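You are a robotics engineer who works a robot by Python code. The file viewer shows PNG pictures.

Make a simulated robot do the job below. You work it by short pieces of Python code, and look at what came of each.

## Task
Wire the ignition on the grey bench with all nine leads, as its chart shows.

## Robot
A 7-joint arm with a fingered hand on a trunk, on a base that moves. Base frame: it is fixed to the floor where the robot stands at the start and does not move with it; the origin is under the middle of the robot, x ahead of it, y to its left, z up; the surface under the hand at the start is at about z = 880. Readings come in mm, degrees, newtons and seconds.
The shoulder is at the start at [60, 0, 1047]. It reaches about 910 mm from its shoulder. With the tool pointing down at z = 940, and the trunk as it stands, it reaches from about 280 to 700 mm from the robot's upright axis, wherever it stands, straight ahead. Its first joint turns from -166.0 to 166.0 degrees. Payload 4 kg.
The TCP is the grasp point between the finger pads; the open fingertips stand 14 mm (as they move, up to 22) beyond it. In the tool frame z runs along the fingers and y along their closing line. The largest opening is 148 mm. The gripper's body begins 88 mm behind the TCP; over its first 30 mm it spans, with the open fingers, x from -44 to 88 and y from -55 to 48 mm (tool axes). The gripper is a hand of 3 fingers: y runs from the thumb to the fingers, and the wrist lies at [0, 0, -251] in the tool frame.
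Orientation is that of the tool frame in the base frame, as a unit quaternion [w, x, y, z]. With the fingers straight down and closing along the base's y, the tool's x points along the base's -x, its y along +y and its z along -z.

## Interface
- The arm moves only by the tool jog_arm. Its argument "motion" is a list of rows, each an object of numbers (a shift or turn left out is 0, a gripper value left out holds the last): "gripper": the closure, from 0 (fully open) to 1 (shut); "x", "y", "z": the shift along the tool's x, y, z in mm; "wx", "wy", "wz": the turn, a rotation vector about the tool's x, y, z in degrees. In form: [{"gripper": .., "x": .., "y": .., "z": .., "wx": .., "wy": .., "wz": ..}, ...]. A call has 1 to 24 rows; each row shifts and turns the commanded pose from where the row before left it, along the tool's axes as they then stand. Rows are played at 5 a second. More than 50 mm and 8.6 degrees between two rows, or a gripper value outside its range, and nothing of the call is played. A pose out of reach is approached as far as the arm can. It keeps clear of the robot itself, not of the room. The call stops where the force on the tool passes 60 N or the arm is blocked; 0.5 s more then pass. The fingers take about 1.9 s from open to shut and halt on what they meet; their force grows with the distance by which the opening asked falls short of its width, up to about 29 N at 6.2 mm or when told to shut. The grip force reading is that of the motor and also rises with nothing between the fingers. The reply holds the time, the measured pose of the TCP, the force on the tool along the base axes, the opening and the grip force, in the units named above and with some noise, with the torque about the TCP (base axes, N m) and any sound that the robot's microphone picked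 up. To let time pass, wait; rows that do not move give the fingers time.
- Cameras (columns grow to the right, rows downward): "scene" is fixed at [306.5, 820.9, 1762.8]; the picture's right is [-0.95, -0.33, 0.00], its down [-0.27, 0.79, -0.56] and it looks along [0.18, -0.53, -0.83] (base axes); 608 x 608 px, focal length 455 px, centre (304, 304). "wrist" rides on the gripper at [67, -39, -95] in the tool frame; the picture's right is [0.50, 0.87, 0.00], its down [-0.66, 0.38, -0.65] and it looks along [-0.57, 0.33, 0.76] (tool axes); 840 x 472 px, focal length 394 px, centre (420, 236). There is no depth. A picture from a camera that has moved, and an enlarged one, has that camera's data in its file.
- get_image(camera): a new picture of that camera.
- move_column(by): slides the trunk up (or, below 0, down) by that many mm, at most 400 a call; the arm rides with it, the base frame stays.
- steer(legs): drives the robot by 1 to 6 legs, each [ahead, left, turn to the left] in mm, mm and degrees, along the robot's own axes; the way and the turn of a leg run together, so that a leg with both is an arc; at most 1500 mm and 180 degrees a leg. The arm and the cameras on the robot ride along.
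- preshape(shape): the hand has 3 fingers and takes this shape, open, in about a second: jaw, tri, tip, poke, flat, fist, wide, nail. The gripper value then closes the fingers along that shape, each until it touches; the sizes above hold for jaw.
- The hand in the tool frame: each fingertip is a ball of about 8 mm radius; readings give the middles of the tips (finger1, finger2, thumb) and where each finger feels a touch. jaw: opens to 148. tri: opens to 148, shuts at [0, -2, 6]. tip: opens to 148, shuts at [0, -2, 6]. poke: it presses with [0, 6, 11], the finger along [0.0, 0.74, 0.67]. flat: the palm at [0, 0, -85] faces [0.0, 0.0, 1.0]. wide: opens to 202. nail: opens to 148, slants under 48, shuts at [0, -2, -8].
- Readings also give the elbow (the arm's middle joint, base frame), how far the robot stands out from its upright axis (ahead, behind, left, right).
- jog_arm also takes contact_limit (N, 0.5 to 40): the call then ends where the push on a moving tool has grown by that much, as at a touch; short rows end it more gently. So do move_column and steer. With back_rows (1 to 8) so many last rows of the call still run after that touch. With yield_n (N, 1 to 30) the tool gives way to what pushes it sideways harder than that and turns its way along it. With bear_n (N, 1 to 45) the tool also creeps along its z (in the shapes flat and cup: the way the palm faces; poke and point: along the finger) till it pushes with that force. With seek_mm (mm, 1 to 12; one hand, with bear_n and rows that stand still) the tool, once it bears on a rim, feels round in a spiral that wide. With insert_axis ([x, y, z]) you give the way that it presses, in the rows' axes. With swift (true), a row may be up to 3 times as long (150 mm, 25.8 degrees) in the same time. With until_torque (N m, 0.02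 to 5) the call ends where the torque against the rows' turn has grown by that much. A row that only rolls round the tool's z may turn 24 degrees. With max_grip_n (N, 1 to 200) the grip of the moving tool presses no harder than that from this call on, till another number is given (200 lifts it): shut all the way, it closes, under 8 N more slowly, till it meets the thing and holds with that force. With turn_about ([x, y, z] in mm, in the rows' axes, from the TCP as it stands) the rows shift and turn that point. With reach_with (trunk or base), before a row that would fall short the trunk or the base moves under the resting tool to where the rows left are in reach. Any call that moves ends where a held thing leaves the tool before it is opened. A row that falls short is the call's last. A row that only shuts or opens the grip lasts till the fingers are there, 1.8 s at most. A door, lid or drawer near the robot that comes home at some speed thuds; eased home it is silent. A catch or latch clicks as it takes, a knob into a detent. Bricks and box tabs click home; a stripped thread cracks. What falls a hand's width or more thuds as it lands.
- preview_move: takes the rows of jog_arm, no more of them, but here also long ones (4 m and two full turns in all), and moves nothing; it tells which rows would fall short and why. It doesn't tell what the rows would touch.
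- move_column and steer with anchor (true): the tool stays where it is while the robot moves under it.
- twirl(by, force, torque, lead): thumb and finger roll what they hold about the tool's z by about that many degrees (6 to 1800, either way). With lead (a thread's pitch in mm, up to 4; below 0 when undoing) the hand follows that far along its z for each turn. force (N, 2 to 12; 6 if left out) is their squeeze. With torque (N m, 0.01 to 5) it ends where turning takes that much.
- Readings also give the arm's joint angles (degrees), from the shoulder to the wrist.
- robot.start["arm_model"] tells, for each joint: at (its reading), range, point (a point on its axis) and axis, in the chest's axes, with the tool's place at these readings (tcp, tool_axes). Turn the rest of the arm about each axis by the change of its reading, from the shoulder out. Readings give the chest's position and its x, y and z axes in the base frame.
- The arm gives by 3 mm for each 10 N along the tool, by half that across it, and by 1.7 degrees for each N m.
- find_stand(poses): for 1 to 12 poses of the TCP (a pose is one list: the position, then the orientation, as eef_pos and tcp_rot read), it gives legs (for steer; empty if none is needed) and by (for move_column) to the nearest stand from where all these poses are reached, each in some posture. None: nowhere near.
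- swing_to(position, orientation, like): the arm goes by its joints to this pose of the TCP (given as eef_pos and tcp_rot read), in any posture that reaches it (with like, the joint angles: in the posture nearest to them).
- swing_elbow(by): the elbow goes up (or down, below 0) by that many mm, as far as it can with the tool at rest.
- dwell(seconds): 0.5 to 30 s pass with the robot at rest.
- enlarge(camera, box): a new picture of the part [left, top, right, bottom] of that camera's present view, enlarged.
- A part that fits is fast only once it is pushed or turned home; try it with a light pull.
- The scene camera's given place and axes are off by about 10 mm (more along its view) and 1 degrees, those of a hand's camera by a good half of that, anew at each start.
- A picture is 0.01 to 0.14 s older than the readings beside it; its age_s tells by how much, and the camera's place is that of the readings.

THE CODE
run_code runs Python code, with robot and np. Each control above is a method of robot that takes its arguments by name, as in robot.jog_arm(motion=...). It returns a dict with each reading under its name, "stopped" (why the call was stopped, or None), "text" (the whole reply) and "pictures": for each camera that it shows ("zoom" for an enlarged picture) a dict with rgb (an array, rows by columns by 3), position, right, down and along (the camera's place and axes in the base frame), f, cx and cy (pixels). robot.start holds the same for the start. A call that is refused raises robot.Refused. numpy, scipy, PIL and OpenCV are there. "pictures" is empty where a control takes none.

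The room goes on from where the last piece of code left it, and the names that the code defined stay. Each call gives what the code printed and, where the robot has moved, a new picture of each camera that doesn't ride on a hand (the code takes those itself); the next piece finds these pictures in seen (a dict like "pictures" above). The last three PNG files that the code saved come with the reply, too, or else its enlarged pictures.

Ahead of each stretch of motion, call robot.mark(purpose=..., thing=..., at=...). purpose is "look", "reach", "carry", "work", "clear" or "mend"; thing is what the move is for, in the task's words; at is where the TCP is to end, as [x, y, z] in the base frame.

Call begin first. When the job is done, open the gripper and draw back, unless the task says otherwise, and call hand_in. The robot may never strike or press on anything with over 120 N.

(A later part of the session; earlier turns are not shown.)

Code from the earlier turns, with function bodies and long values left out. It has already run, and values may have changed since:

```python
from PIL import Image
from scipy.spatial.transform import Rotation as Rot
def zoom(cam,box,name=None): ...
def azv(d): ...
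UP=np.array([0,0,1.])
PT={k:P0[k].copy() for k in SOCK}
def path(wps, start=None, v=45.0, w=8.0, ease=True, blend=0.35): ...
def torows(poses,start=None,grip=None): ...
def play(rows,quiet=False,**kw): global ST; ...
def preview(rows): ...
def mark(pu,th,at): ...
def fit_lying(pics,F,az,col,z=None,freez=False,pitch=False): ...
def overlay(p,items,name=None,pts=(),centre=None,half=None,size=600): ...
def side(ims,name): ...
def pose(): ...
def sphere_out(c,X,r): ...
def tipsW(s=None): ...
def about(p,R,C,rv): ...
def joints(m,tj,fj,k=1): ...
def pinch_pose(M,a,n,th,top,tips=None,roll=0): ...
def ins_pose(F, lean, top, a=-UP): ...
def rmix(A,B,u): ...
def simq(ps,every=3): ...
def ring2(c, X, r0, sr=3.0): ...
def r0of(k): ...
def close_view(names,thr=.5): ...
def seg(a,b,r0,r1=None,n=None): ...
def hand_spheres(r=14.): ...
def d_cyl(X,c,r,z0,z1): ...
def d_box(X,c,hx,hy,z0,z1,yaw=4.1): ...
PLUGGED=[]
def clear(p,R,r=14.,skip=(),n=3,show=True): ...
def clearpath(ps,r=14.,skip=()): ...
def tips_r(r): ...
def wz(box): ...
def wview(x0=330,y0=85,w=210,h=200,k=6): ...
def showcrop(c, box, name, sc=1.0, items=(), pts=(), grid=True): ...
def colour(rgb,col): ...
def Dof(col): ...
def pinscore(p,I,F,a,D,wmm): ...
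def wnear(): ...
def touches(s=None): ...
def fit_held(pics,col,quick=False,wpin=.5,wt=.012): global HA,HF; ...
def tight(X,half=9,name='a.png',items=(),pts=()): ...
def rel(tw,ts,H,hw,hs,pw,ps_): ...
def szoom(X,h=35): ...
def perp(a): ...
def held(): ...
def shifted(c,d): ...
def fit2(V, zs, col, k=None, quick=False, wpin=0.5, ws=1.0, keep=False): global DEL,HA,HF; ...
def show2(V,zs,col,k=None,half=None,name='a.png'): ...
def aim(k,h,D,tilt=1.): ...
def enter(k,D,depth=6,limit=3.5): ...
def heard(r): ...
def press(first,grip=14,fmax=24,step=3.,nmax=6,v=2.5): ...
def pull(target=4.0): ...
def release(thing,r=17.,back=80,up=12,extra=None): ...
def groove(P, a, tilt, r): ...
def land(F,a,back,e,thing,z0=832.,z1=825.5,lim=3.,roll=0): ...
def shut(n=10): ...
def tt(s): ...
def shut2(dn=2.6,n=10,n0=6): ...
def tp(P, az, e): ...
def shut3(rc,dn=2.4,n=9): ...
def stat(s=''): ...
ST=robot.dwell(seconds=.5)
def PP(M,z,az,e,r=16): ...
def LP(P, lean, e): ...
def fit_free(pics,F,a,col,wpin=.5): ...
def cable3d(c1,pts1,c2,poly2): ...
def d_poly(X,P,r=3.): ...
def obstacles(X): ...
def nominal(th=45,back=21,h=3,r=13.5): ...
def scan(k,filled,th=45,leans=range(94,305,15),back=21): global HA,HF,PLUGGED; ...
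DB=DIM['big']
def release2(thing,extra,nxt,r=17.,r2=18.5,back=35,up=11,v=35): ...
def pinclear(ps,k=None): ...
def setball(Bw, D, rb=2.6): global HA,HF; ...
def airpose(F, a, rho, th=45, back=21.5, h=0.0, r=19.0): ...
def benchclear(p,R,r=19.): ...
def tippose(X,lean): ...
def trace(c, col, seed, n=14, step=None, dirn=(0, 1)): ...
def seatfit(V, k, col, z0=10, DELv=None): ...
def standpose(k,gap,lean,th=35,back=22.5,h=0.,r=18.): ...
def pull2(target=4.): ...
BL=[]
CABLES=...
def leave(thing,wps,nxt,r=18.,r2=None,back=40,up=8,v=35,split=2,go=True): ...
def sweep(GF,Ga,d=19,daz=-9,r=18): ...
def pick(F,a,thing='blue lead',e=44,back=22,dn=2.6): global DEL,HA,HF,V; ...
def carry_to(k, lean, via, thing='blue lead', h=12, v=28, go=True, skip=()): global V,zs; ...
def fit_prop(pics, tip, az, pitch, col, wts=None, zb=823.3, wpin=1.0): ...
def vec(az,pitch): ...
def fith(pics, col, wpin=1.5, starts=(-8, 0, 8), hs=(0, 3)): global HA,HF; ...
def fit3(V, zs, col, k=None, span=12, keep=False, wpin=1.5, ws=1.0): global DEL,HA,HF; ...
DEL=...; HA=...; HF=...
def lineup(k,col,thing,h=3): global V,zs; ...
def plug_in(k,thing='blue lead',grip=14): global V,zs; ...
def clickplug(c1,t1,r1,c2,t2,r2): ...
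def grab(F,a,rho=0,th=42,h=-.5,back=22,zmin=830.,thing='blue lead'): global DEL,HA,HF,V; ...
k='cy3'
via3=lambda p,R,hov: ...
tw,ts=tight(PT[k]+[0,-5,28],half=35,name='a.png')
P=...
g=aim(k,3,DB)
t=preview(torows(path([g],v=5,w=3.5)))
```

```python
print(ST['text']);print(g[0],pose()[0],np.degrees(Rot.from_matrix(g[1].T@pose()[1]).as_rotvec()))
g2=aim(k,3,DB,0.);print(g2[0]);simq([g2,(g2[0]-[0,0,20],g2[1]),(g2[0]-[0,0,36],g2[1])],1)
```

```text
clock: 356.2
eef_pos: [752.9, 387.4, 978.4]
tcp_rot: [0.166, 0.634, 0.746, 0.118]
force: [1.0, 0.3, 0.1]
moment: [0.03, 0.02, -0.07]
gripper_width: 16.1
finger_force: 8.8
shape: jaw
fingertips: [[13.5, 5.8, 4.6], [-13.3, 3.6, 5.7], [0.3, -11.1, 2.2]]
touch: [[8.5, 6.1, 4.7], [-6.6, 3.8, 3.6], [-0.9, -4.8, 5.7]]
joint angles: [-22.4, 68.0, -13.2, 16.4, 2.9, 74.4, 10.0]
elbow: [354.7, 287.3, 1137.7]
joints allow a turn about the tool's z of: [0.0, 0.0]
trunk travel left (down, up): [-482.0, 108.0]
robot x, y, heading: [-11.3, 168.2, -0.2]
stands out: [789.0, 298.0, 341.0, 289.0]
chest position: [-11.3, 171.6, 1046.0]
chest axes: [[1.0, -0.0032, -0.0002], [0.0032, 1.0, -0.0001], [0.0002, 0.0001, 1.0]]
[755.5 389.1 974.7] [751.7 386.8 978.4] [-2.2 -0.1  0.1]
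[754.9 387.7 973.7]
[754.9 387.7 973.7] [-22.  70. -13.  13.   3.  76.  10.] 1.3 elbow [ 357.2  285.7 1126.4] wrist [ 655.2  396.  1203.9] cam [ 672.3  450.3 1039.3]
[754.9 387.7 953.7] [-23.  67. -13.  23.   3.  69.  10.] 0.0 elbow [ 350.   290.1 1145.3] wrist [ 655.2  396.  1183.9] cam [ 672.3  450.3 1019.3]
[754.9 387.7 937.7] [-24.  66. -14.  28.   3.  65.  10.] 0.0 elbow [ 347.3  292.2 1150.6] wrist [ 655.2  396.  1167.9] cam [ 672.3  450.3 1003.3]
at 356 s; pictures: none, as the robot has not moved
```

```python
mark('carry','blue lead',pose()[0])
r=robot.move_column(by=100,anchor=True);ST=r;stat('trunk');print(r['joint angles'],r['chest position'],r['eef_pos'],r['stopped'])
g=aim(k,3,DB);t=preview(torows(path([g],v=5,w=3.5)))
if 'every row' in t:
    lineup(k,'blue','blue lead');print(ST['joint angles'])
```

```text
trunk 356.7 [[13.5, 5.8, 4.6], [-13.3, 3.6, 5.7], [0.3, -11.1, 2.2]] [[8.2, 6.4, 5.6], [-7.3, 3.9, 4.7], [0.4, -5.4, 5.2]] w 16.1 gf 8.6 F [1.6, 0.3, -0.5] Tz [975.2 975.9 972.1]  
[-22.4, 68.0, -13.2, 16.4, 2.9, 74.4, 10.0] [-11.3, 171.6, 1046.0] [752.9, 387.3, 978.5] None
preview: would fall short: row 2 (row 2: the arm is stretched; short by 5.0 mm and 0.0 degrees; the last pose is in reach with the trunk moved by 50.0 mm; with reach_with the robot looks for a place from which the rows are in reach)
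fingertips at the last pose, as now bent (base frame): [[762.0, 402.0, 970.0], [763.0, 376.0, 972.0], [747.0, 386.0, 967.0]]
at 357 s; pictures: scene
```

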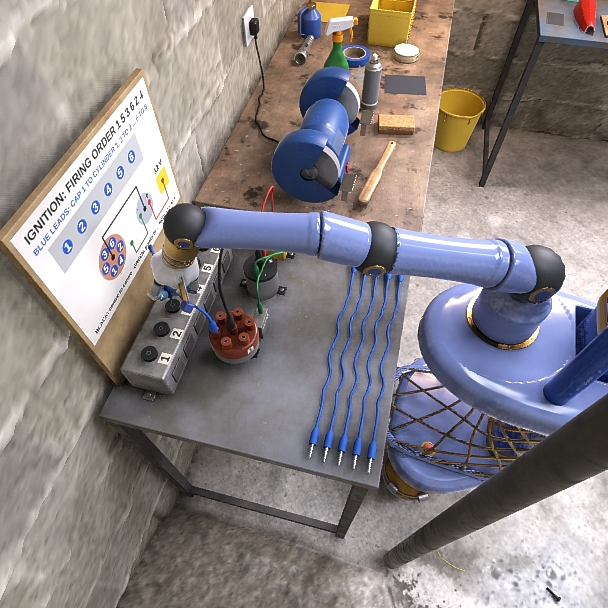

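```python
print(r['text'])
```

```text
clock: 356.7
eef_pos: [752.9, 387.3, 978.5]
tcp_rot: [0.166, 0.634, 0.746, 0.118]
force: [1.6, 0.3, -0.5]
moment: [0.0, 0.03, 0.01]
gripper_width: 16.1
finger_force: 8.6
shape: jaw
fingertips: [[13.5, 5.8, 4.6], [-13.3, 3.6, 5.7], [0.3, -11.1, 2.2]]
touch: [[8.2, 6.4, 5.6], [-7.3, 3.9, 4.7], [0.4, -5.4, 5.2]]
joint angles: [-22.4, 68.0, -13.2, 16.4, 2.9, 74.4, 10.0]
elbow: [354.7, 287.3, 1137.7]
out of reach, approached as far as the arm can: row 1
trunk travel left (down, up): [-482.0, 108.0]
robot x, y, heading: [-11.3, 168.2, -0.2]
stands out: [789.0, 298.0, 341.0, 289.0]
chest position: [-11.3, 171.6, 1046.0]
chest axes: [[1.0, -0.0032, -0.0002], [0.0032, 1.0, -0.0001], [0.0002, 0.0001, 1.0]]
at 357 s; pictures: none, as the robot has not moved
```

```python
p,R=pose();R2=Rot.from_rotvec(np.radians(-4)*np.array([0,1.,0])).as_matrix()@R
g=(PT[k]+UP*6-DEL-R2@(HF+HA*30),R2);simq([g],1)
ps=path([g],v=5,w=2.5);t=preview(torows(ps))
if 'every row' in t:
    mark('carry','blue lead',g[0]);play(torows(ps),quiet=True);stat();print(ST['joint angles'])
    r=robot.move_column(by=100,anchor=True);ST=r;stat('trunk');print(r['joint angles'],r['chest position'],r['eef_pos'],r['stopped'],[l for l in r['text'].split('\n') if 'reach' in l])
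```

```text
[751.2 387.7 976.3] [-26.  58. -15.  39.   1.  59.  11.] 0.0 elbow [ 326.3  295.4 1195.4] wrist [ 635.6  396.  1198.9] cam [ 664.2  450.3 1035.9]
preview: every row is in reach
fingertips at the last pose, as now bent (base frame): [[757.0, 401.0, 973.0], [759.0, 375.0, 975.0], [743.0, 386.0, 969.0]]
 357.7 [[13.5, 5.8, 4.6], [-13.3, 3.6, 5.7], [0.3, -11.1, 2.2]] [[8.3, 5.5, 5.4], [-7.1, 3.7, 4.5], [0.0, -4.8, 6.0]] w 16.1 gf 8.6 F [-0.3, 0.1, -0.4] Tz [972.9 973.8 968.9]  
[-26.8, 58.2, -17.1, 39.1, 3.9, 58.6, 10.2]
trunk 359.9 [[13.5, 5.8, 4.6], [-13.3, 3.6, 5.7], [0.9, -10.0, 2.4]] [[8.1, 6.5, 5.0], [-6.6, 4.4, 4.5], [0.6, -5.0, 5.5]] w 16.1 gf 9.0 F [0.2, -1.2, -0.7] Tz [971.4 972.3 967.7]  
[-27.4, 62.2, -15.5, 48.8, 2.3, 45.0, 12.4] [-11.0, 172.0, 1145.9] [751.1, 387.4, 975.5] None []
at 360 s; pictures: scene
```

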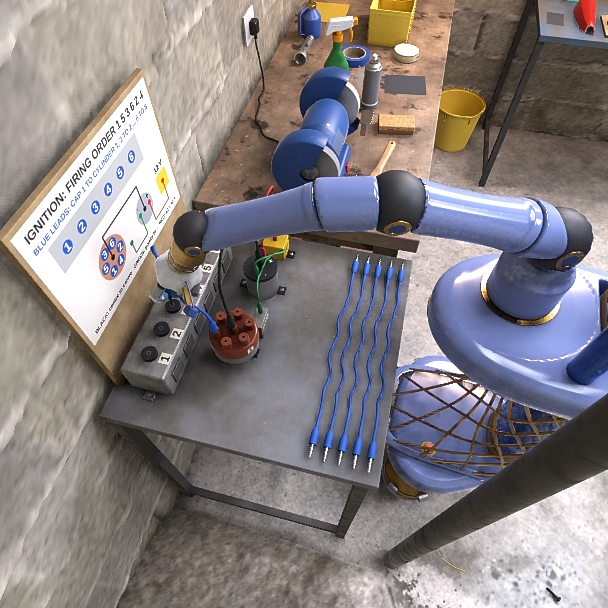

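```python
V=wnear();zs=szoom(held()[0]-[0,0,10],25);fit3(V,zs,'blue',k,span=7,keep=True);show2(V,zs,'blue',k)
```

```text
cy3 ring 0.92 [-0.2  1.4  0. ]
fit: change [-1.6, 2.0, 0.8, 6.6, -6.0, -0.9] scores [1.75, 1.5299999713897705] [3.06, 3.22, 1.75, 3.08, 2.0] theta 30.3 grip 21.7 off [-0.9, -0.3, -0.0] DEL [ 0.4 -0.8 -1.1] | tip [-4.1  4.3  4.7] tilt [-1.9, 6.2]
at 360 s; pictures: a.png
```

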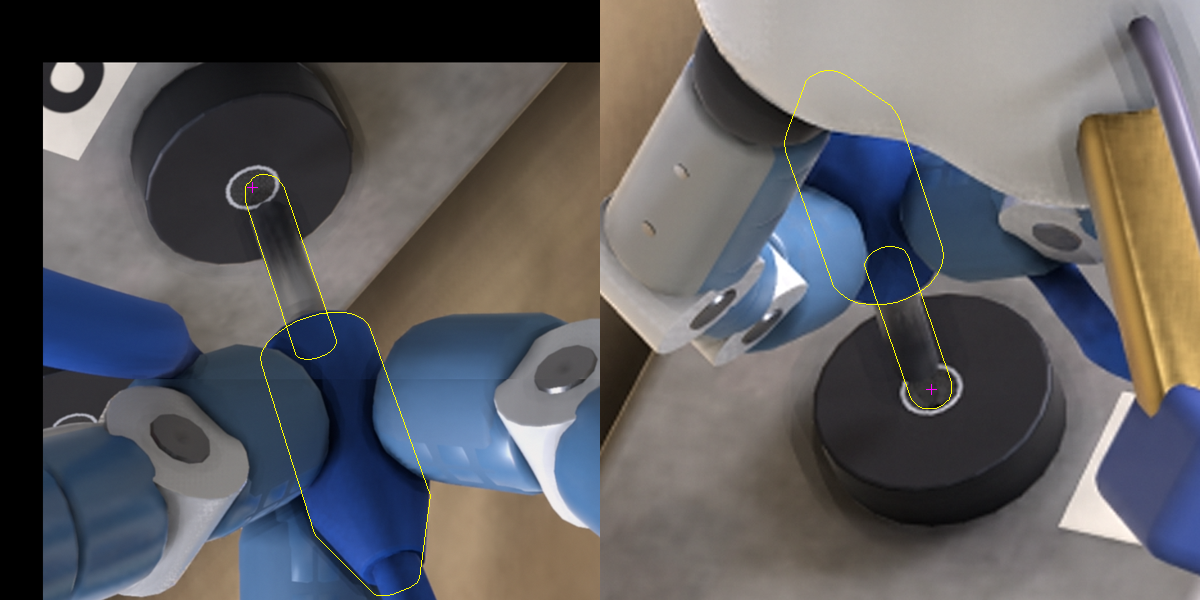

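```python
r=robot.dwell(seconds=.5);ST=r;stat();print(r['eef_pos'])
tw,ts=tight(PT[k]+[0,0,4],half=12)
```

```text
360.4 [[13.5, 5.8, 4.6], [-13.3, 3.6, 5.7], [0.9, -10.0, 2.4]] [[7.8, 5.1, 5.0], [-6.7, 3.3, 3.5], [0.2, -5.8, 5.7]] w 16.1 gf 9.4 F [-0.6, -0.7, -0.8] Tz [971.3 972.2 967.6]  
[751.1, 387.3, 975.8]
at 360 s; pictures: scene, a.png
```

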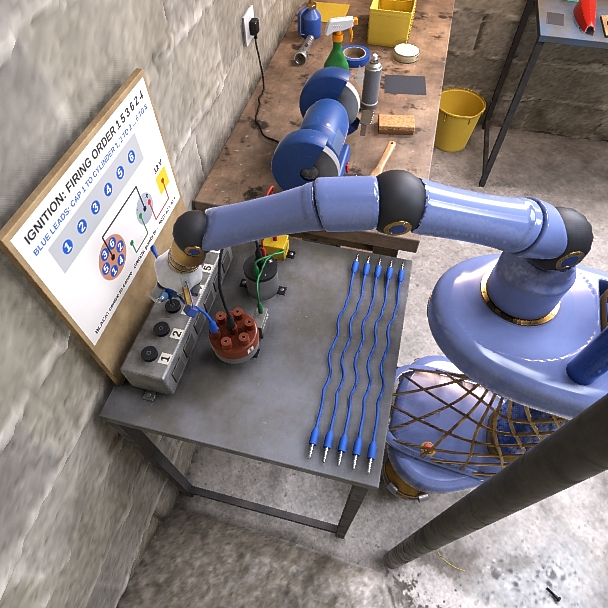

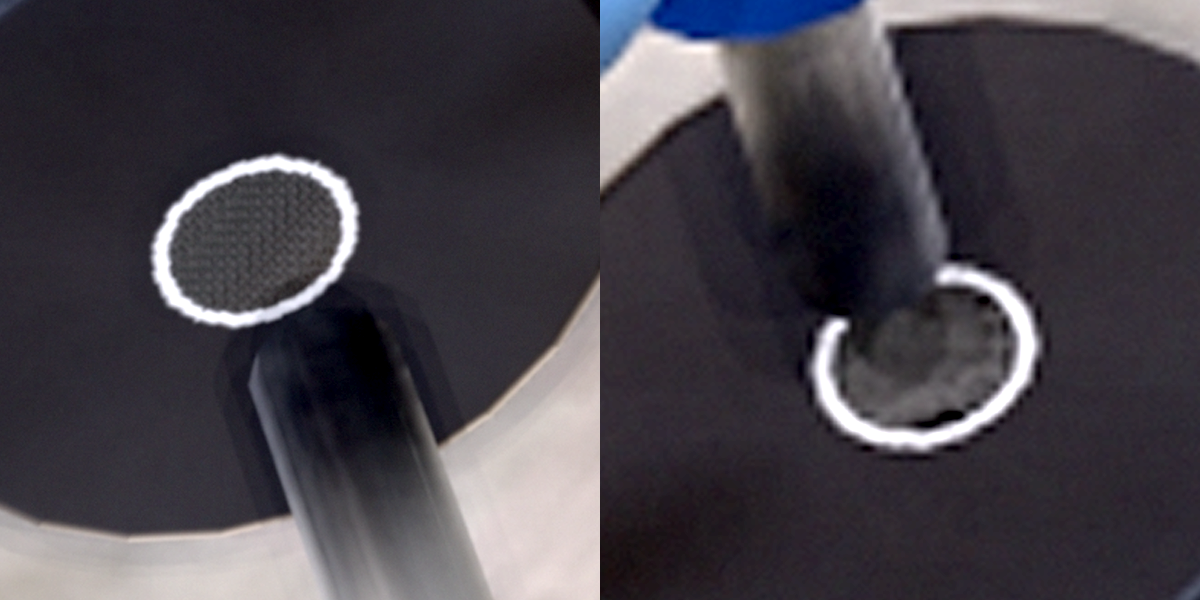

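```python
d=rel(tw,ts,PT[k],(255,240),(325,355),(326,372),(271,255))
DEL=np.array([.6,-.3,-1.5]);setball(PT[k]+d,DB)
V=wnear();zs=szoom(held()[0]-[0,0,10],25);show2(V,zs,'blue',k);F,a=held();print(F+a*30-PT[k])
```

```text
ball centre from hole [-0.6  1.   8.9] [0.04, 0.04]
set: theta 26.0 grip 19.4 tilt [1.9 3.8]
[-0.5  1.1  6.3]
at 360 s; pictures: a.png
```

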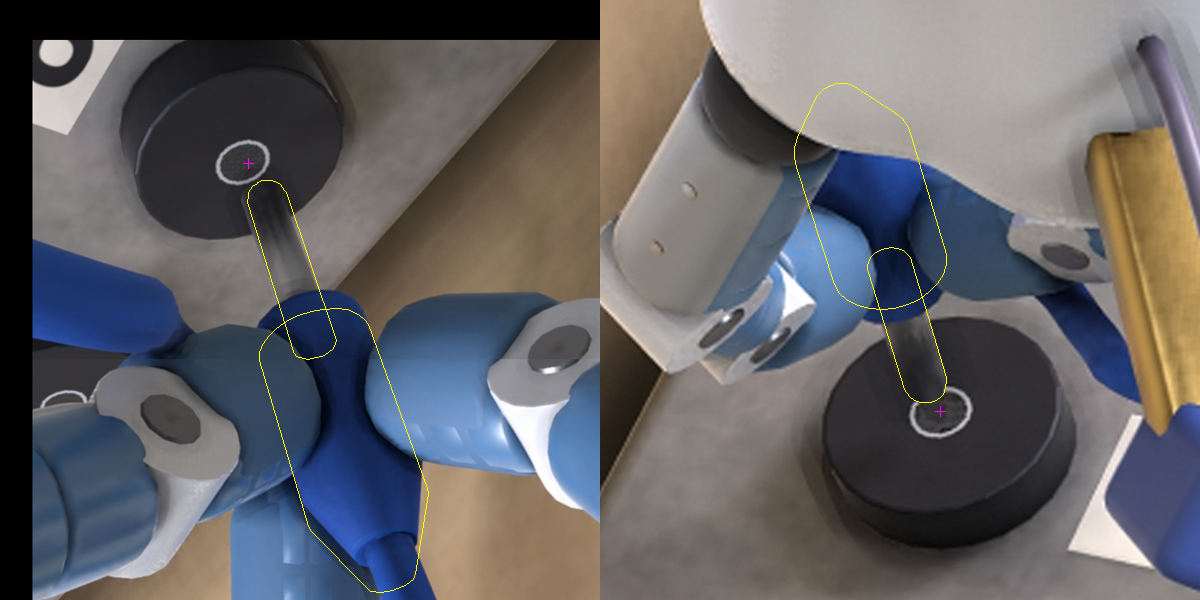

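```python
HF=HF+HA*2.4
fit3(V,zs,'blue',k,span=3,keep=True);show2(V,zs,'blue',k)
```

```text
cy3 ring 0.95 [-0.9 -0.2  0. ]
fit: change [1.0, -1.0, -0.3, -2.1, 0.6, 1.1] scores [1.9700000286102295, 1.1299999952316284] [2.93, 3.06] theta 24.9 grip 21.5 off [0.1, -1.0, -0.5] DEL [ 1.9 -0.4 -2. ] | tip [0.5 0.3 3.7] tilt [2.6, 1.8]
at 360 s; pictures: a.png
```

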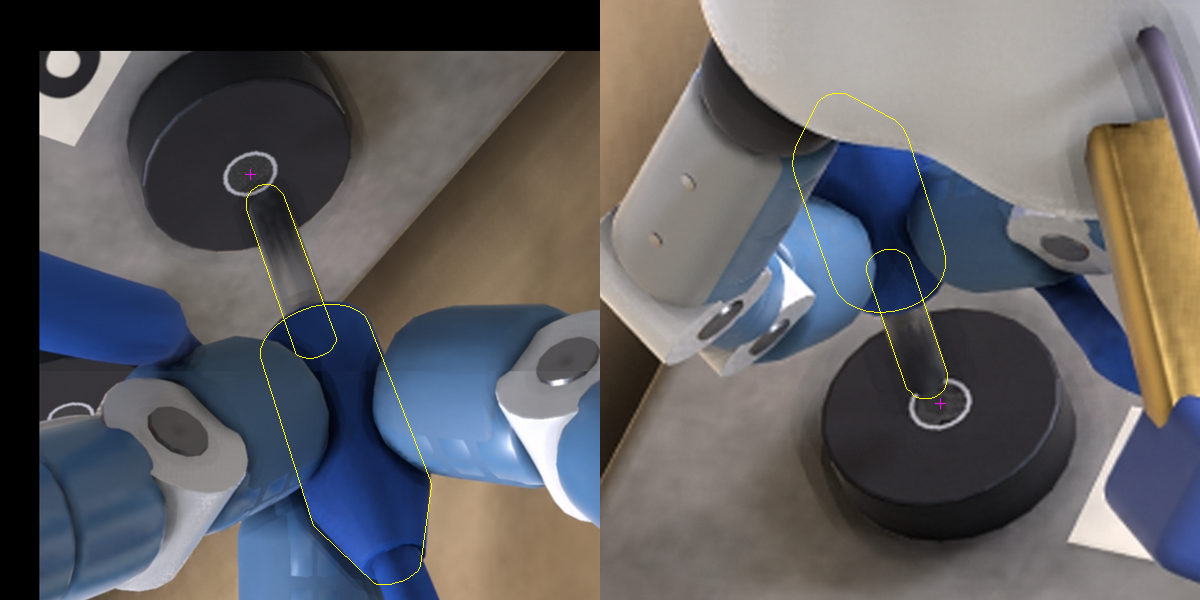

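```python
def plug_in(k,thing='blue lead',grip=14,tilt=0.):
    global V,zs
    mark('work',thing,aim(k,-30,DB,tilt)[0])
    g=aim(k,1.5,DB,tilt=tilt);ps=[(g[0]-[0,0,z_],g[1]) for z_ in[0,1.5,3.2,5.2,7.7,10.5,13.5]]
    r_=play(torows(ps),quiet=True,contact_limit=4.5);F,a=held();t=F+a*30-PT[k];print('tip from hole',t,r_['force'],r_['stopped'] or '')
    ok=False
    if t[2]<-6.5:
        ok=press(30+t[2]+6,v=3.5,grip=grip,nmax=4,fmax=22);stat()
        if ok: pull2();PLUGGED.append(k)
    V=wnear();zs=szoom(PT[k]+[0,0,10],25);side([Image.fromarray(V['rgb']).resize((540,607)),Image.fromarray(zs['rgb'])],'a.png');return ok
plug_in(k,tilt=.7)
```

```text
tip from hole [  1.3   0.3 -11. ] [-0.3, 0.4, 0.5] 
  down 17.8 F [1.3, -0.8, 12.7] gf 13.3  
  down 20.6 F [0.0, -0.3, 12.0] gf 13.9  
  down 22.6 F [0.1, -0.9, 12.6] gf 14.1 heard: snap 
 365.6 [[11.3, 8.4, 4.6], [-13.3, 3.6, 5.7], [0.2, -7.5, 1.6]] [[6.4, 9.0, 5.2], [-7.8, 3.4, 4.3], [-0.7, -2.1, 3.9]] w 15.4 gf 14.1 F [0.1, -0.9, 12.6] Tz [935.3 935.2 932.5]  heard: snap
  pull: up 2.5 F [0.3, -0.3, -1.9] [0.62, 0.11, -1.83]  
  more pull [1.8, -1.4, -5.2] [2.46, -0.88, -5.27]
at 368 s; pictures: scene, a.png
```

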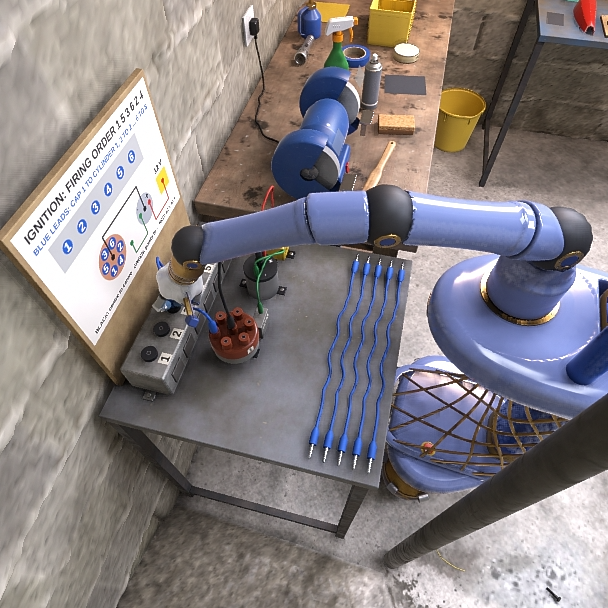

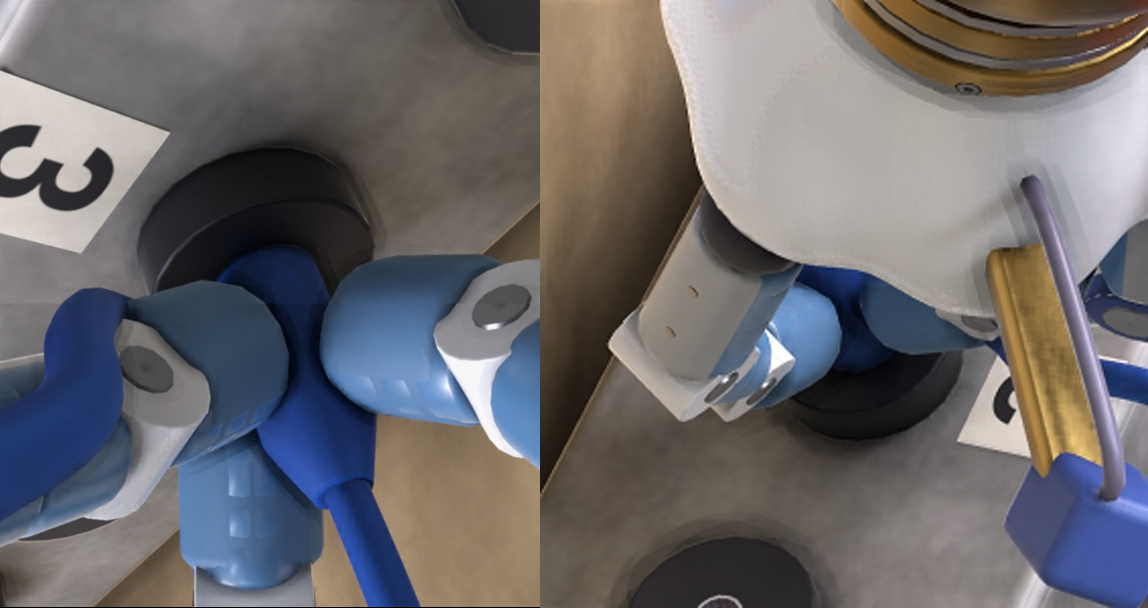

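```python
print(BL)
GF=np.array([377.5,562.6,827.6]);Ga=azv(94)
tgt=PP(GF-Ga*22,850,94,58,18);p,R=pose()
wps=[(np.array([700,420,1060.]),rmix(R,tgt[1],.08)),(np.array([590,490,1070.]),rmix(R,tgt[1],.35)),(np.array([430,535,940.]),rmix(R,tgt[1],.88)),tgt]
leave('blue lead',wps,'blue lead',r=20,r2=18,go=False)
```

```text
[(array([407.2, 564.6, 826.8]), array([-0.1,  1. ,  0. ])), (array([377.5, 562.6, 826.8]), array([-0.1,  1. ,  0. ])), (array([347.7, 560.3, 826.8]), array([-0.1,  1. ,  0. ])), (array([317.6, 558.3, 826.8]), array([-0.1,  1. ,  0. ])), (array([287.8, 556.1, 826.8]), array([-0.1,  1. ,  0. ])), (array([257.9, 554. , 826.8]), array([-0.1,  1. ,  0. ]))]
clearance [23, 27, 47, 58, 56, 71, 87, 99, 106, 106, 110, 112, 111, 111, 117, 127, 139, 140]
[(22.7, 'cable black', 'thumb-prox'), (41.3, 'plug cy3', 'f2-tip'), (53.2, 'plug cap3', 'thumb-mid')]
[752.8 388.7 940. ] [-27.  67. -15.  44.   2.  47.  13.] 0.0 elbow [ 342.5  308.9 1243.9] wrist [ 644.5  401.6 1166.1] cam [ 667.9  452.6 1001.2]
[ 698.5  420.3 1052.3] [-32.  54. -17.  49.   3.  59.  22.] 0.0 elbow [ 303.3  317.7 1315.6] wrist [ 607.   430.7 1285.8] cam [ 626.7  490.  1123.2]
[ 543.9  503.  1032.5] [-41.  42. -17.  72.  19.  60.  59.] 0.0 elbow [ 245.   331.2 1372. ] wrist [ 526.6  465.8 1280.1] cam [ 547.7  564.8 1138.4]
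[415.7 537.8 917.6] [-36.  39.  -3. 107.  55.  33.  64.] 0.0 elbow [ 244.2  311.6 1385.3] wrist [ 426.9  421.6 1139.8] cam [ 477.3  541.2 1023.5]
[378.7 545.1 859.9] [-27.  45.  10. 114.  77.  21.  46.] 0.0 elbow [ 280.9  298.8 1358. ] wrist [ 388.   412.4 1072.7] cam [446.8 532.5 961.1]
at 368 s; pictures: none, as the robot has not moved
```

```python
leave('blue lead',wps,'blue lead',r=20,r2=18)
print(ST['joint angles'])
V=wnear();GF,Ga=fit_lying([V],GF,94,'blue',z=827.6)
side([overlay(V,[(GF,Ga,DB)],centre=GF-Ga*3,half=50)],'a.png')
z=zoom('scene',[60,130,360,430]);Image.fromarray(z['rgb']).resize((1000,1000),Image.LANCZOS).save('b.png')
```

```text
clearance [23, 27, 47, 58, 56, 71, 87, 99, 106, 106, 110, 112, 111, 111, 117, 127, 139, 140]
[(22.7, 'cable black', 'thumb-prox'), (41.3, 'plug cy3', 'f2-tip'), (53.2, 'plug cap3', 'thumb-mid')]
[752.8 388.7 940. ] [-27.  67. -15.  44.   2.  47.  13.] 0.0 elbow [ 342.5  308.9 1243.9] wrist [ 644.5  401.6 1166.1] cam [ 667.9  452.6 1001.2]
[ 698.5  420.3 1052.3] [-32.  54. -17.  49.   3.  59.  22.] 0.0 elbow [ 303.3  317.7 1315.6] wrist [ 607.   430.7 1285.8] cam [ 626.7  490.  1123.2]
[ 543.9  503.  1032.5] [-41.  42. -17.  72.  19.  60.  59.] 0.0 elbow [ 245.   331.2 1372. ] wrist [ 526.6  465.8 1280.1] cam [ 547.7  564.8 1138.4]
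[415.7 537.8 917.6] [-36.  39.  -3. 107.  55.  33.  64.] 0.0 elbow [ 244.2  311.6 1385.3] wrist [ 426.9  421.6 1139.8] cam [ 477.3  541.2 1023.5]
[378.7 545.1 859.9] [-27.  45.  10. 114.  77.  21.  46.] 0.0 elbow [ 280.9  298.8 1358. ] wrist [ 388.   412.4 1072.7] cam [446.8 532.5 961.1]
left 370.9 [[18.7, 9.7, 5.7], [-17.0, 9.7, 6.0], [-0.2, -20.0, 5.5]] [None, None, None] w 25.3 gf 0.0 F [-0.8, 0.0, 0.4] Tz [1027.1 1030.  1017.4]  
at 374.5 [[15.0, 9.3, 6.5], [-16.0, 7.6, 5.4], [0.2, -18.3, 6.3]] [None, None, None] w 18.8 gf 0.1 F [-0.2, 0.6, 0.1] Tz [850.  851.9 864.9]  
[-25.7, 45.7, 11.4, 113.2, 75.2, 20.6, 47.1]
blue face [375.4 563.4 827.6] az 93.6 pitch 0.0 score 0.61
at 374 s; pictures: scene, a.png, b.png
```

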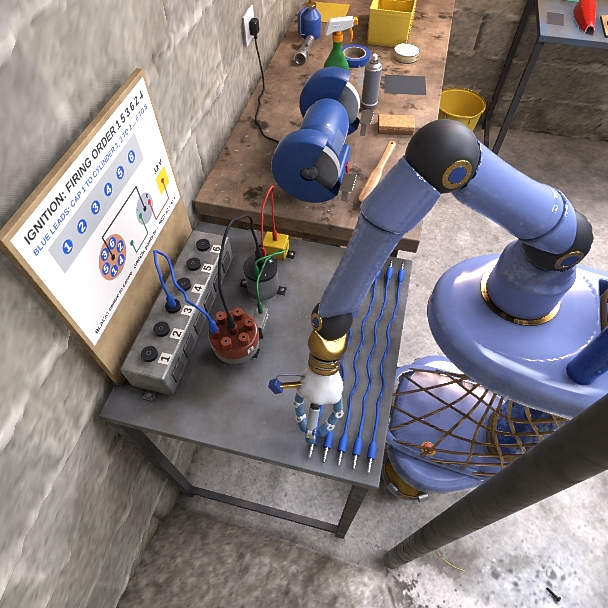

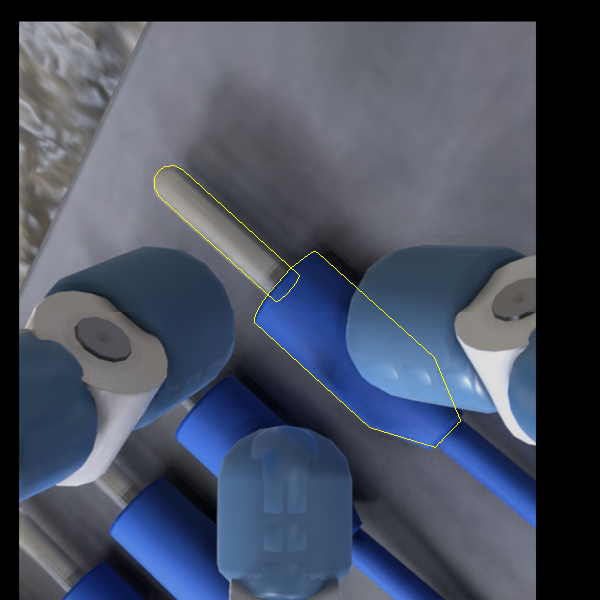

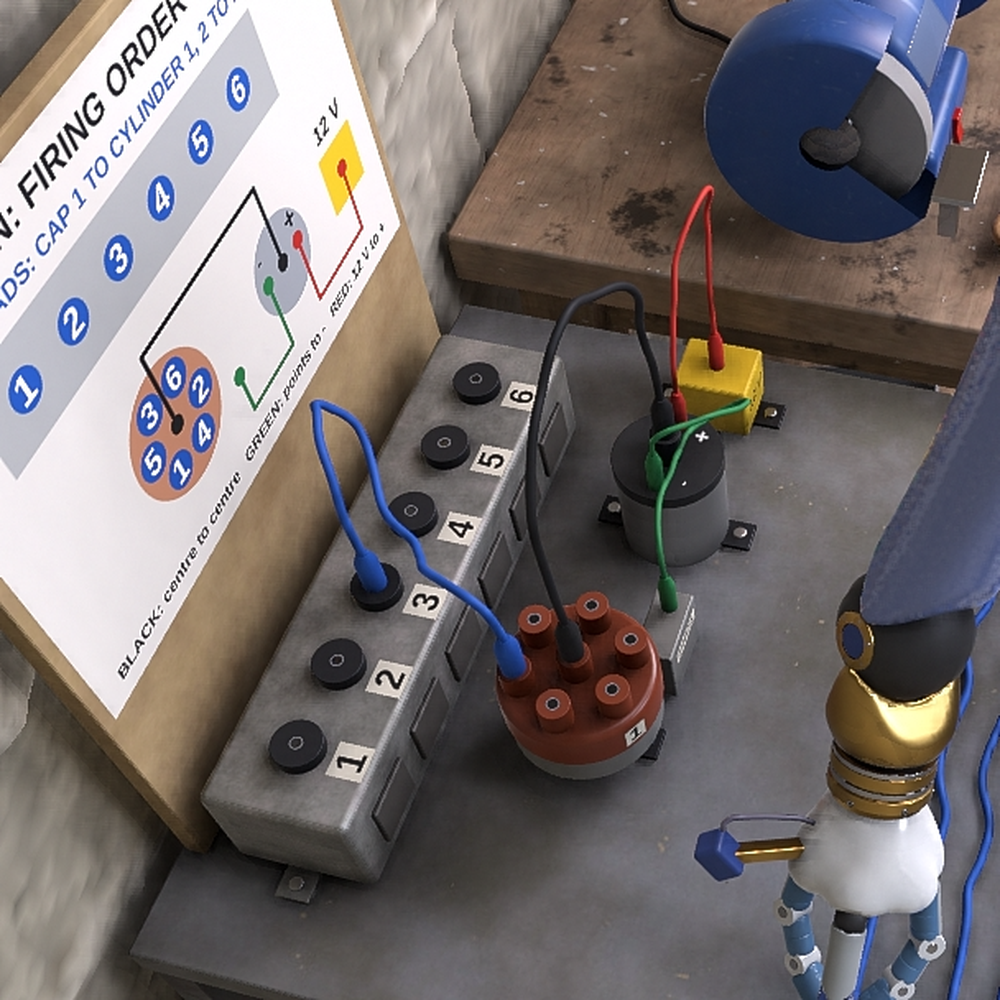

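```python
az=93.6;ex=azv(az-90);M=GF-Ga*22.5+ex*.5
wps=[PP(M,833.6,az,58,18),PP(M+ex*10,833,az-4,56,18),PP(M+ex*20,832.5,az-8,48,18),PP(M+ex*19,833,az-9,45,18),PP(M+ex*19,830,az-9,42,18)]
ps=path(wps,v=5,w=5);simq(ps,2);t=preview(torows(ps))
```

```text
[379.7 545.2 858.2] [-25.  46.  12. 113.  76.  20.  46.] 0.0 elbow [ 285.8  293.3 1355.3] wrist [ 389.2  411.8 1070.6] cam [447.9 532.2 959.3]
[378.1 545.4 849.1] [-25.  47.  13. 113.  78.  19.  44.] 0.0 elbow [ 291.6  292.7 1348.8] wrist [ 386.9  412.4 1061.8] cam [446.1 532.3 950.3]
[380.6 545.6 843.3] [-23.  49.  15. 113.  83.  17.  39.] 0.0 elbow [ 298.8  287.5 1342.9] wrist [ 385.8  410.1 1054.6] cam [448.2 529.7 944.3]
[389.8 545.5 843. ] [-20.  50.  16. 114.  97.  19.  26.] 0.0 elbow [ 306.7  278.2 1337.8] wrist [ 386.1  398.1 1046.1] cam [456.1 519.7 942.9]
[397.  544.6 843.3] [-20.  52.  13. 117. 113.  29.  11.] 0.0 elbow [ 314.2  276.  1328.4] wrist [ 382.3  372.6 1025.5] cam [460.6 502.  939.1]
[396.4 543.8 840.7] [-18.  54.  12. 118. 116.  35.   5.] 0.0 elbow [ 322.8  272.2 1317.3] wrist [ 378.9  358.1 1008.7] cam [459.  493.2 933.3]
preview: every row is in reach
fingertips at the last pose, as now bent (base frame): [[413.0, 541.0, 830.0], [382.0, 545.0, 831.0], [399.0, 560.0, 850.0]]
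at 374 s; pictures: scene
```

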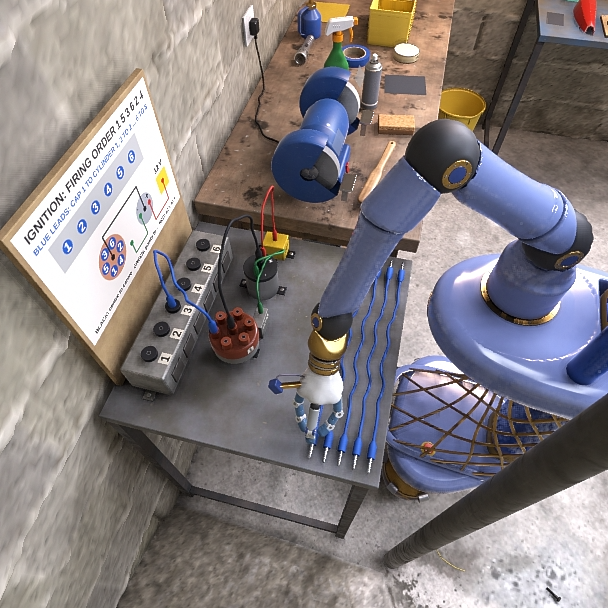

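```python
F,a=sweep(GF,Ga,d=17)
```

```text
swept 377.0 [[15.0, 9.3, 6.5], [-16.9, 9.1, 6.6], [0.2, -18.3, 6.3]] [None, None, None] w 19.5 gf 0.0 F [0.4, 0.1, 0.8] Tz [833.2 833.1 852.7]  
blue face [395.  563.5 828.4] az 88.6 pitch 0.9 score 1.51 tip [395.8 593.5 828.9]
pinch behind face 20.5 lateral 0.1
at 377 s; pictures: scene, a.png
```

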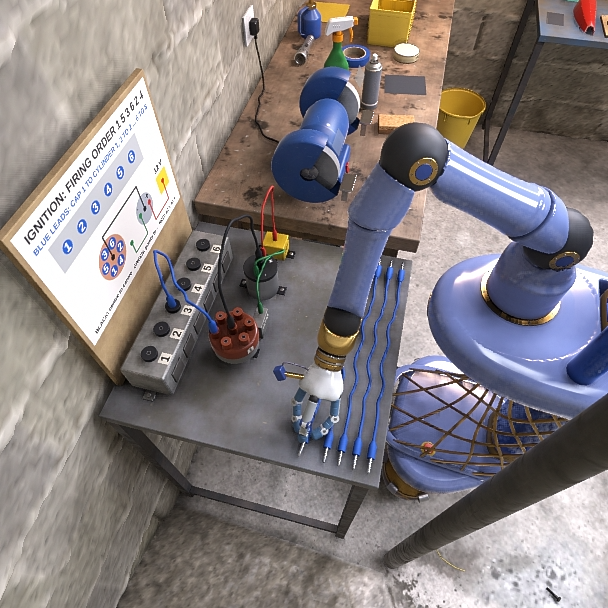

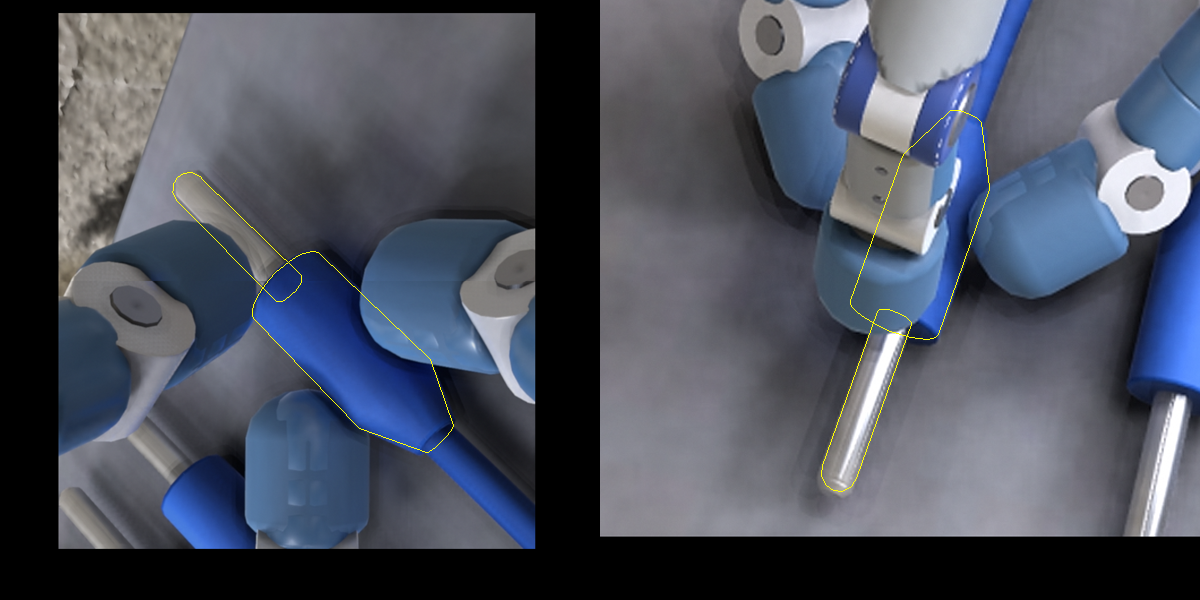

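```python
h_=grab(F,a,rho=0,th=44,h=0.,back=21.5,zmin=829.8)
```

```text
in 377.9 [[15.0, 9.3, 6.5], [-16.9, 9.1, 6.6], [0.2, -18.3, 6.3]] [None, None, None] w 19.5 gf 0.0 F [-1.0, 0.8, 0.1] Tz [830.4 830.6 850.9]  
shut 379.6 [[12.1, 4.2, 4.1], [-13.0, 4.6, 3.7], [0.5, -8.4, 2.1]] [[7.2, 4.2, 3.8], [-8.3, 4.8, 3.8], [0.4, -4.0, 6.9]] w 17.0 gf 9.3 F [0.6, -0.4, -0.4] Tz [834.9 835.1 845.6]  
held: h 1.4 side 1.6 theta 42.7 yaw -0.4 grip 20.0 scores [1.42, 1.8, 1.8, 1.87, 0.99, 1.01]
at 380 s; pictures: scene, a.png
```

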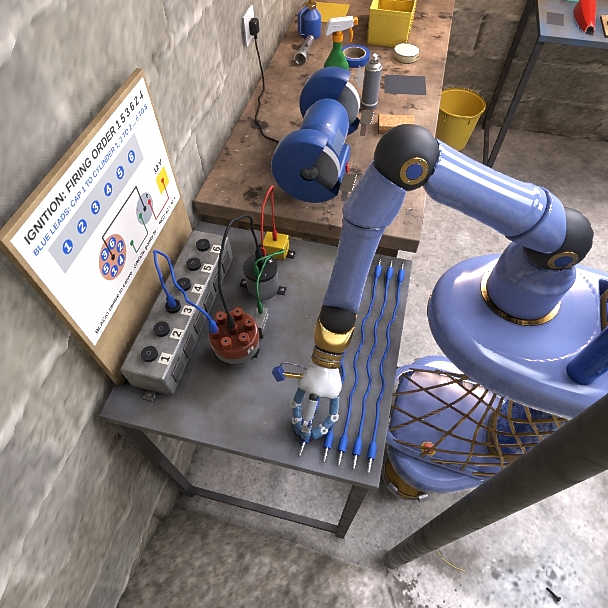

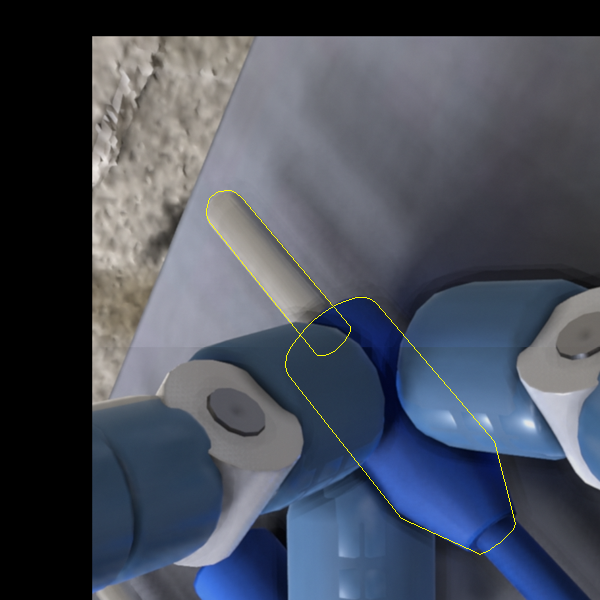

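```python
zs=szoom(held()[0],28);fith([V,zs],'blue');show2(V,zs,'blue')
k='cap6'; print(PLUGGED)
for l in range(170,280,10):
    g=ins_pose(PT[k]-DEL,l,'thumb');print(l,end=' ');clear(*g,13.,skip=('t'+k,'cable black'),n=3)
```

```text
held: h 1.5 side 1.5 theta 42.7 yaw -0.3 grip 20.0 scores [3.68, 3.68, 3.68, 3.68, 2.89, 3.68]
['12V', 'plus', 'minus', 'pts', 'capc', 'coilc', 'cap3', 'cy3']
170 [(-6.6, 'plug capc', 'thumb-tip'), (-1.8, 'plug cap3', 'f1-mid'), (3.7, 'tcapc', 'thumb-tip')]
180 [(-1.7, 'plug cap3', 'f1-mid'), (-0.5, 'plug capc', 'thumb-tip'), (5.1, 'tcapc', 'thumb-tip')]
190 [(0.2, 'plug cap3', 'f1-tip'), (4.2, 'tcap2', 'thumb-tip'), (5.3, 'tcap4', 'thumb-mid')]
200 [(3.0, 'plug cap3', 'f1-tip'), (3.2, 'tcap2', 'thumb-tip'), (7.1, 'tcap4', 'thumb-mid')]
210 [(2.8, 'tcap2', 'thumb-tip'), (4.2, 'plug capc', 'f1-mid'), (6.6, 'plug cap3', 'f1-tip')]
220 [(0.4, 'plug capc', 'f1-mid'), (3.0, 'tcap2', 'thumb-tip'), (9.8, 'plug cap3', 'f1-tip')]
230 [(-1.8, 'plug capc', 'f1-mid'), (3.7, 'tcap2', 'thumb-tip'), (12.6, 'plug cap3', 'f1-tip')]
240 [(-1.7, 'plug capc', 'f1-mid'), (5.1, 'tcap2', 'thumb-tip'), (15.3, 'cable green', 'thumb-prox')]
250 [(0.2, 'plug capc', 'f1-tip'), (8.5, 'tcap2', 'thumb-tip'), (18.6, 'plug cap3', 'f1-tip')]
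260 [(3.1, 'plug capc', 'f1-tip'), (11.9, 'tcap2', 'thumb-tip'), (20.0, 'tcapc', 'f1-tip')]
270 [(6.7, 'plug capc', 'f1-tip'), (15.5, 'tcap2', 'thumb-tip'), (20.3, 'tcapc', 'f1-tip')]
at 380 s; pictures: a.png
```

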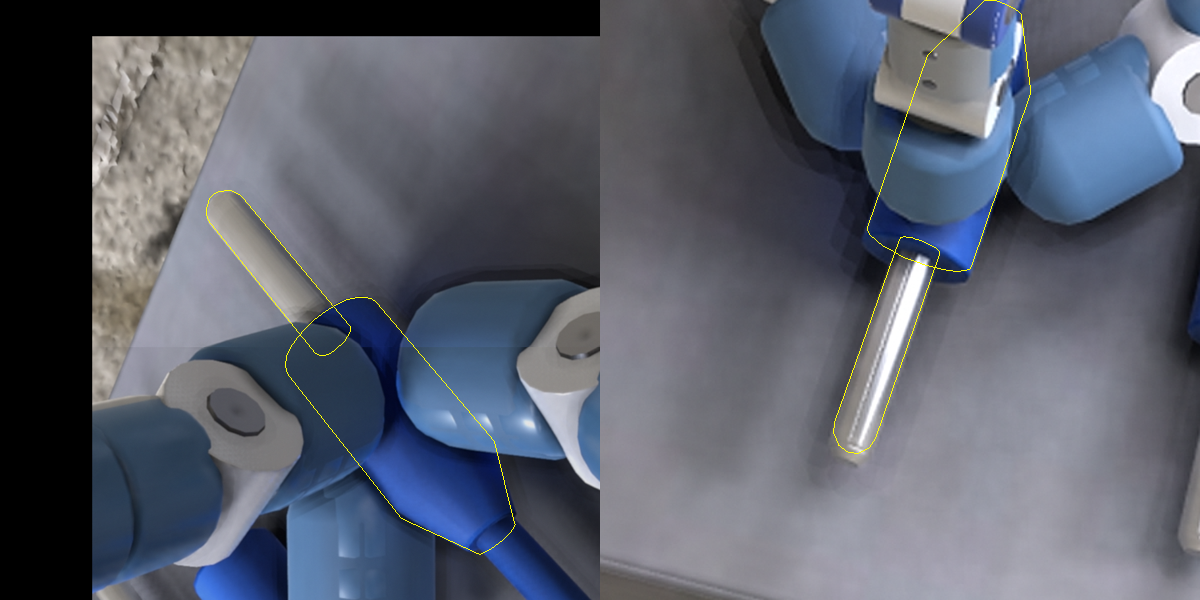

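```python
CABLES['blue3']=np.array([[641,426,960.],[660,418,978],[700,400,978],[740,372,975],[765,352,1010],[778,362,1050],[768,385,1040],[761,389,955]])
p,R=pose()
def IP(P,lean):  # TCP at P, the held plug pointing down
    return np.array(P,float),ins_pose(P,lean,'thumb')[1]
hov=ins_pose(PT[k]+[0,0,DB['Lp']+13]-DEL,203,'thumb')
A=IP([590,480,1025],158);B=IP([690,448,1035],172);C=IP([718,392,1030],200);D_=IP([690,380,1002],204)
wps1=[(p+[6,-4,45],rmix(R,A[1],.06)),(np.array([480,500,965.]),rmix(R,A[1],.55)),A,B]
ps1=path(wps1,v=26,w=7);clearpath(ps1,13.);pinclear(ps1);simq(ps1,3);t=preview(torows(ps1))
ps2=path([C,D_,hov],start=B,v=14,w=5);clearpath(ps2,13.,skip=('cable black',));pinclear(ps2);simq(ps2,3)
```

```text
clearance [105, 119, 117, 109, 105, 102, 101, 103, 101, 99, 93, 85, 81, 80, 82, 78, 71, 62, 53, 47, 47, 47]
[(46.7, 'cable blue3', 'thumb-tip'), (51.5, 'cable black', 'f2-mid'), (60.4, 'plug cap3', 'thumb-tip')]
pin clearance [208, 204, 194, 182, 170, 158, 146, 135, 124, 113, 103, 93, 83, 73, 62, 54, 51, 43, 35, 34, 36, 37]
[394.4 543.1 853.7] [-14.  52.  18. 116. 104.  28.  11.] 0.0 elbow [ 324.3  250.7 1326. ] wrist [ 391.2  362.6 1028.1] cam [460.1 501.3 948.4]
[417.2 531.  903.9] [-25.  40.   7. 113.  73.  25.  41.] 0.0 elbow [ 266.5  280.3 1381.9] wrist [ 410.3  390.8 1112. ] cam [ 472.3  519.9 1012.8]
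[449.1 515.3 934.9] [-45.  36. -14. 106.  45.  29.  63.] 0.0 elbow [ 214.4  328.7 1397.1] wrist [ 423.3  431.4 1170.1] cam [ 483.   542.2 1049.6]
[484.3 501.1 964.8] [-60.  38. -29.  98.  25.  35.  72.] 0.0 elbow [ 180.8  365.7 1391.3] wrist [ 426.4  473.7 1207.5] cam [ 490.7  561.4 1071.4]
[528.5 491.2 991.4] [-68.  44. -39.  90.  11.  38.  73.] 0.0 elbow [ 163.6  399.2 1370.4] wrist [ 429.3  512.7 1221. ] cam [ 504.6  575.6 1077.1]
[ 575.9  482.4 1016.8] [-73.  50. -47.  85.   0.  37.  71.] 0.0 elbow [ 154.5  427.2 1342.9] wrist [ 432.2  538.2 1214.9] cam [ 523.3  578.5 1072. ]
[ 640.9  463.7 1030.1] [-64.  51. -44.  81.  -4.  30.  59.] 0.0 elbow [ 190.7  412.9 1337.9] wrist [ 476.4  507.4 1214.5] cam [ 568.5  552.5 1073.8]
[ 690.  448. 1035.] [-53.  51. -36.  76.  -4.  26.  48.] 0.0 elbow [ 231.9  382.8 1338. ] wrist [ 521.4  471.7 1219.4] cam [ 607.5  527.5 1078.7]
preview: every row is in reach
fingertips at the last pose, as now bent (base frame): [[699.0, 460.0, 1037.0], [696.0, 434.0, 1037.0], [686.0, 449.0, 1029.0]]
clearance [44, 39, 35, 32, 30, 28, 22, 17, 17, 14, 14, 16, 18, 20]
[(14.4, 'cable blue3', 'f1-tip'), (43.9, 'plug capc', 'thumb-mid'), (49.4, 'plug cap3', 'thumb-tip')]
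pin clearance [34, 28, 21, 15, 10, 4, 0, 0, 10, 14, 19, 15, 12, 11]
[ 692.5  443.  1034.6] [-64.  61. -62.  78.  46.  30.  11.] 0.0 elbow [ 208.3  430.7 1295.8] wrist [ 523.   459.3 1219. ] cam [ 606.6  518.9 1078.2]
[ 707.5  413.1 1031.9] [-48.  48. -39.  84.  50.  18. -22.] 0.0 elbow [ 244.8  357.4 1351. ] wrist [ 539.5  385.1 1216.3] cam [ 604.9  464.2 1075.6]
[ 709.6  388.4 1021.6] [-28.  42. -17.  87.  55.  14. -50.] 0.0 elbow [ 274.9  283.  1372.5] wrist [ 550.8  327.  1206. ] cam [ 598.8  417.7 1065.3]
[677.5 380.9 998.9] [-15.  39.   2.  96.  58.   5. -63.] 0.0 elbow [ 279.1  236.3 1386. ] wrist [ 521.7  312.4 1183.3] cam [ 565.6  405.2 1042.6]
[641.1 383.7 989.7] [ -6.  37.  16. 105.  55.  -5. -64.] 0.0 elbow [ 274.6  205.7 1396.2] wrist [ 484.5  316.9 1174.1] cam [ 529.4  409.2 1033.4]
[637.  384.  988.7] [ -5.  37.  18. 106.  54.  -6. -63.] 0.0 elbow [ 274.2  202.7 1397. ] wrist [ 480.3  317.5 1173.1] cam [ 525.4  409.7 1032.4]
at 380 s; pictures: scene
```

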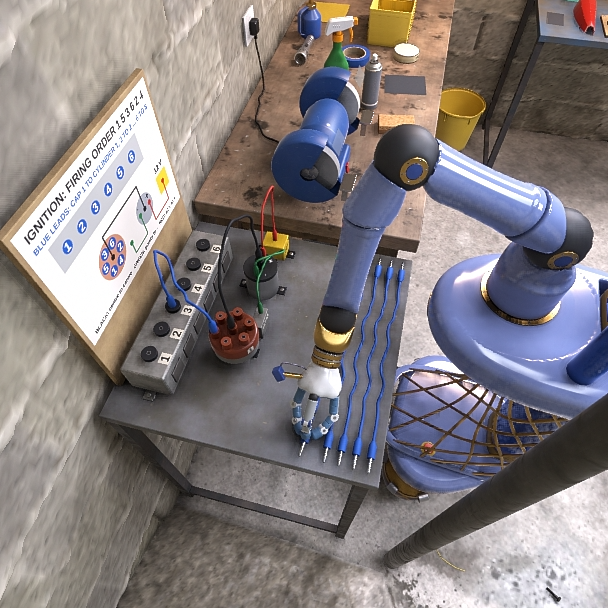

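```python
mark('carry','blue lead',hov[0]);play(torows(ps1),quiet=True);stat('B')
w=robot.get_image(camera='wrist')['pictures']['wrist'];Image.fromarray(w['rgb']).resize((1260,708),Image.LANCZOS).save('b.png')
z=zoom('scene',[110,170,390,450]);Image.fromarray(z['rgb']).resize((1000,1000),Image.LANCZOS).save('c.png')
V=wnear();zs=szoom(held()[0]-[0,0,10],25);show2(V,zs,'blue')
```

```text
B 384.3 [[11.1, 3.8, 2.8], [-12.2, 2.2, 2.5], [0.4, -7.7, 1.8]] [[6.1, 4.9, 8.7], [-8.1, 3.3, 8.8], None] w 15.9 gf 9.2 F [-0.4, -0.3, -0.3] Tz [1036.9 1036.1 1029.8]
at 384 s; pictures: scene, b.png, c.png, a.png
```

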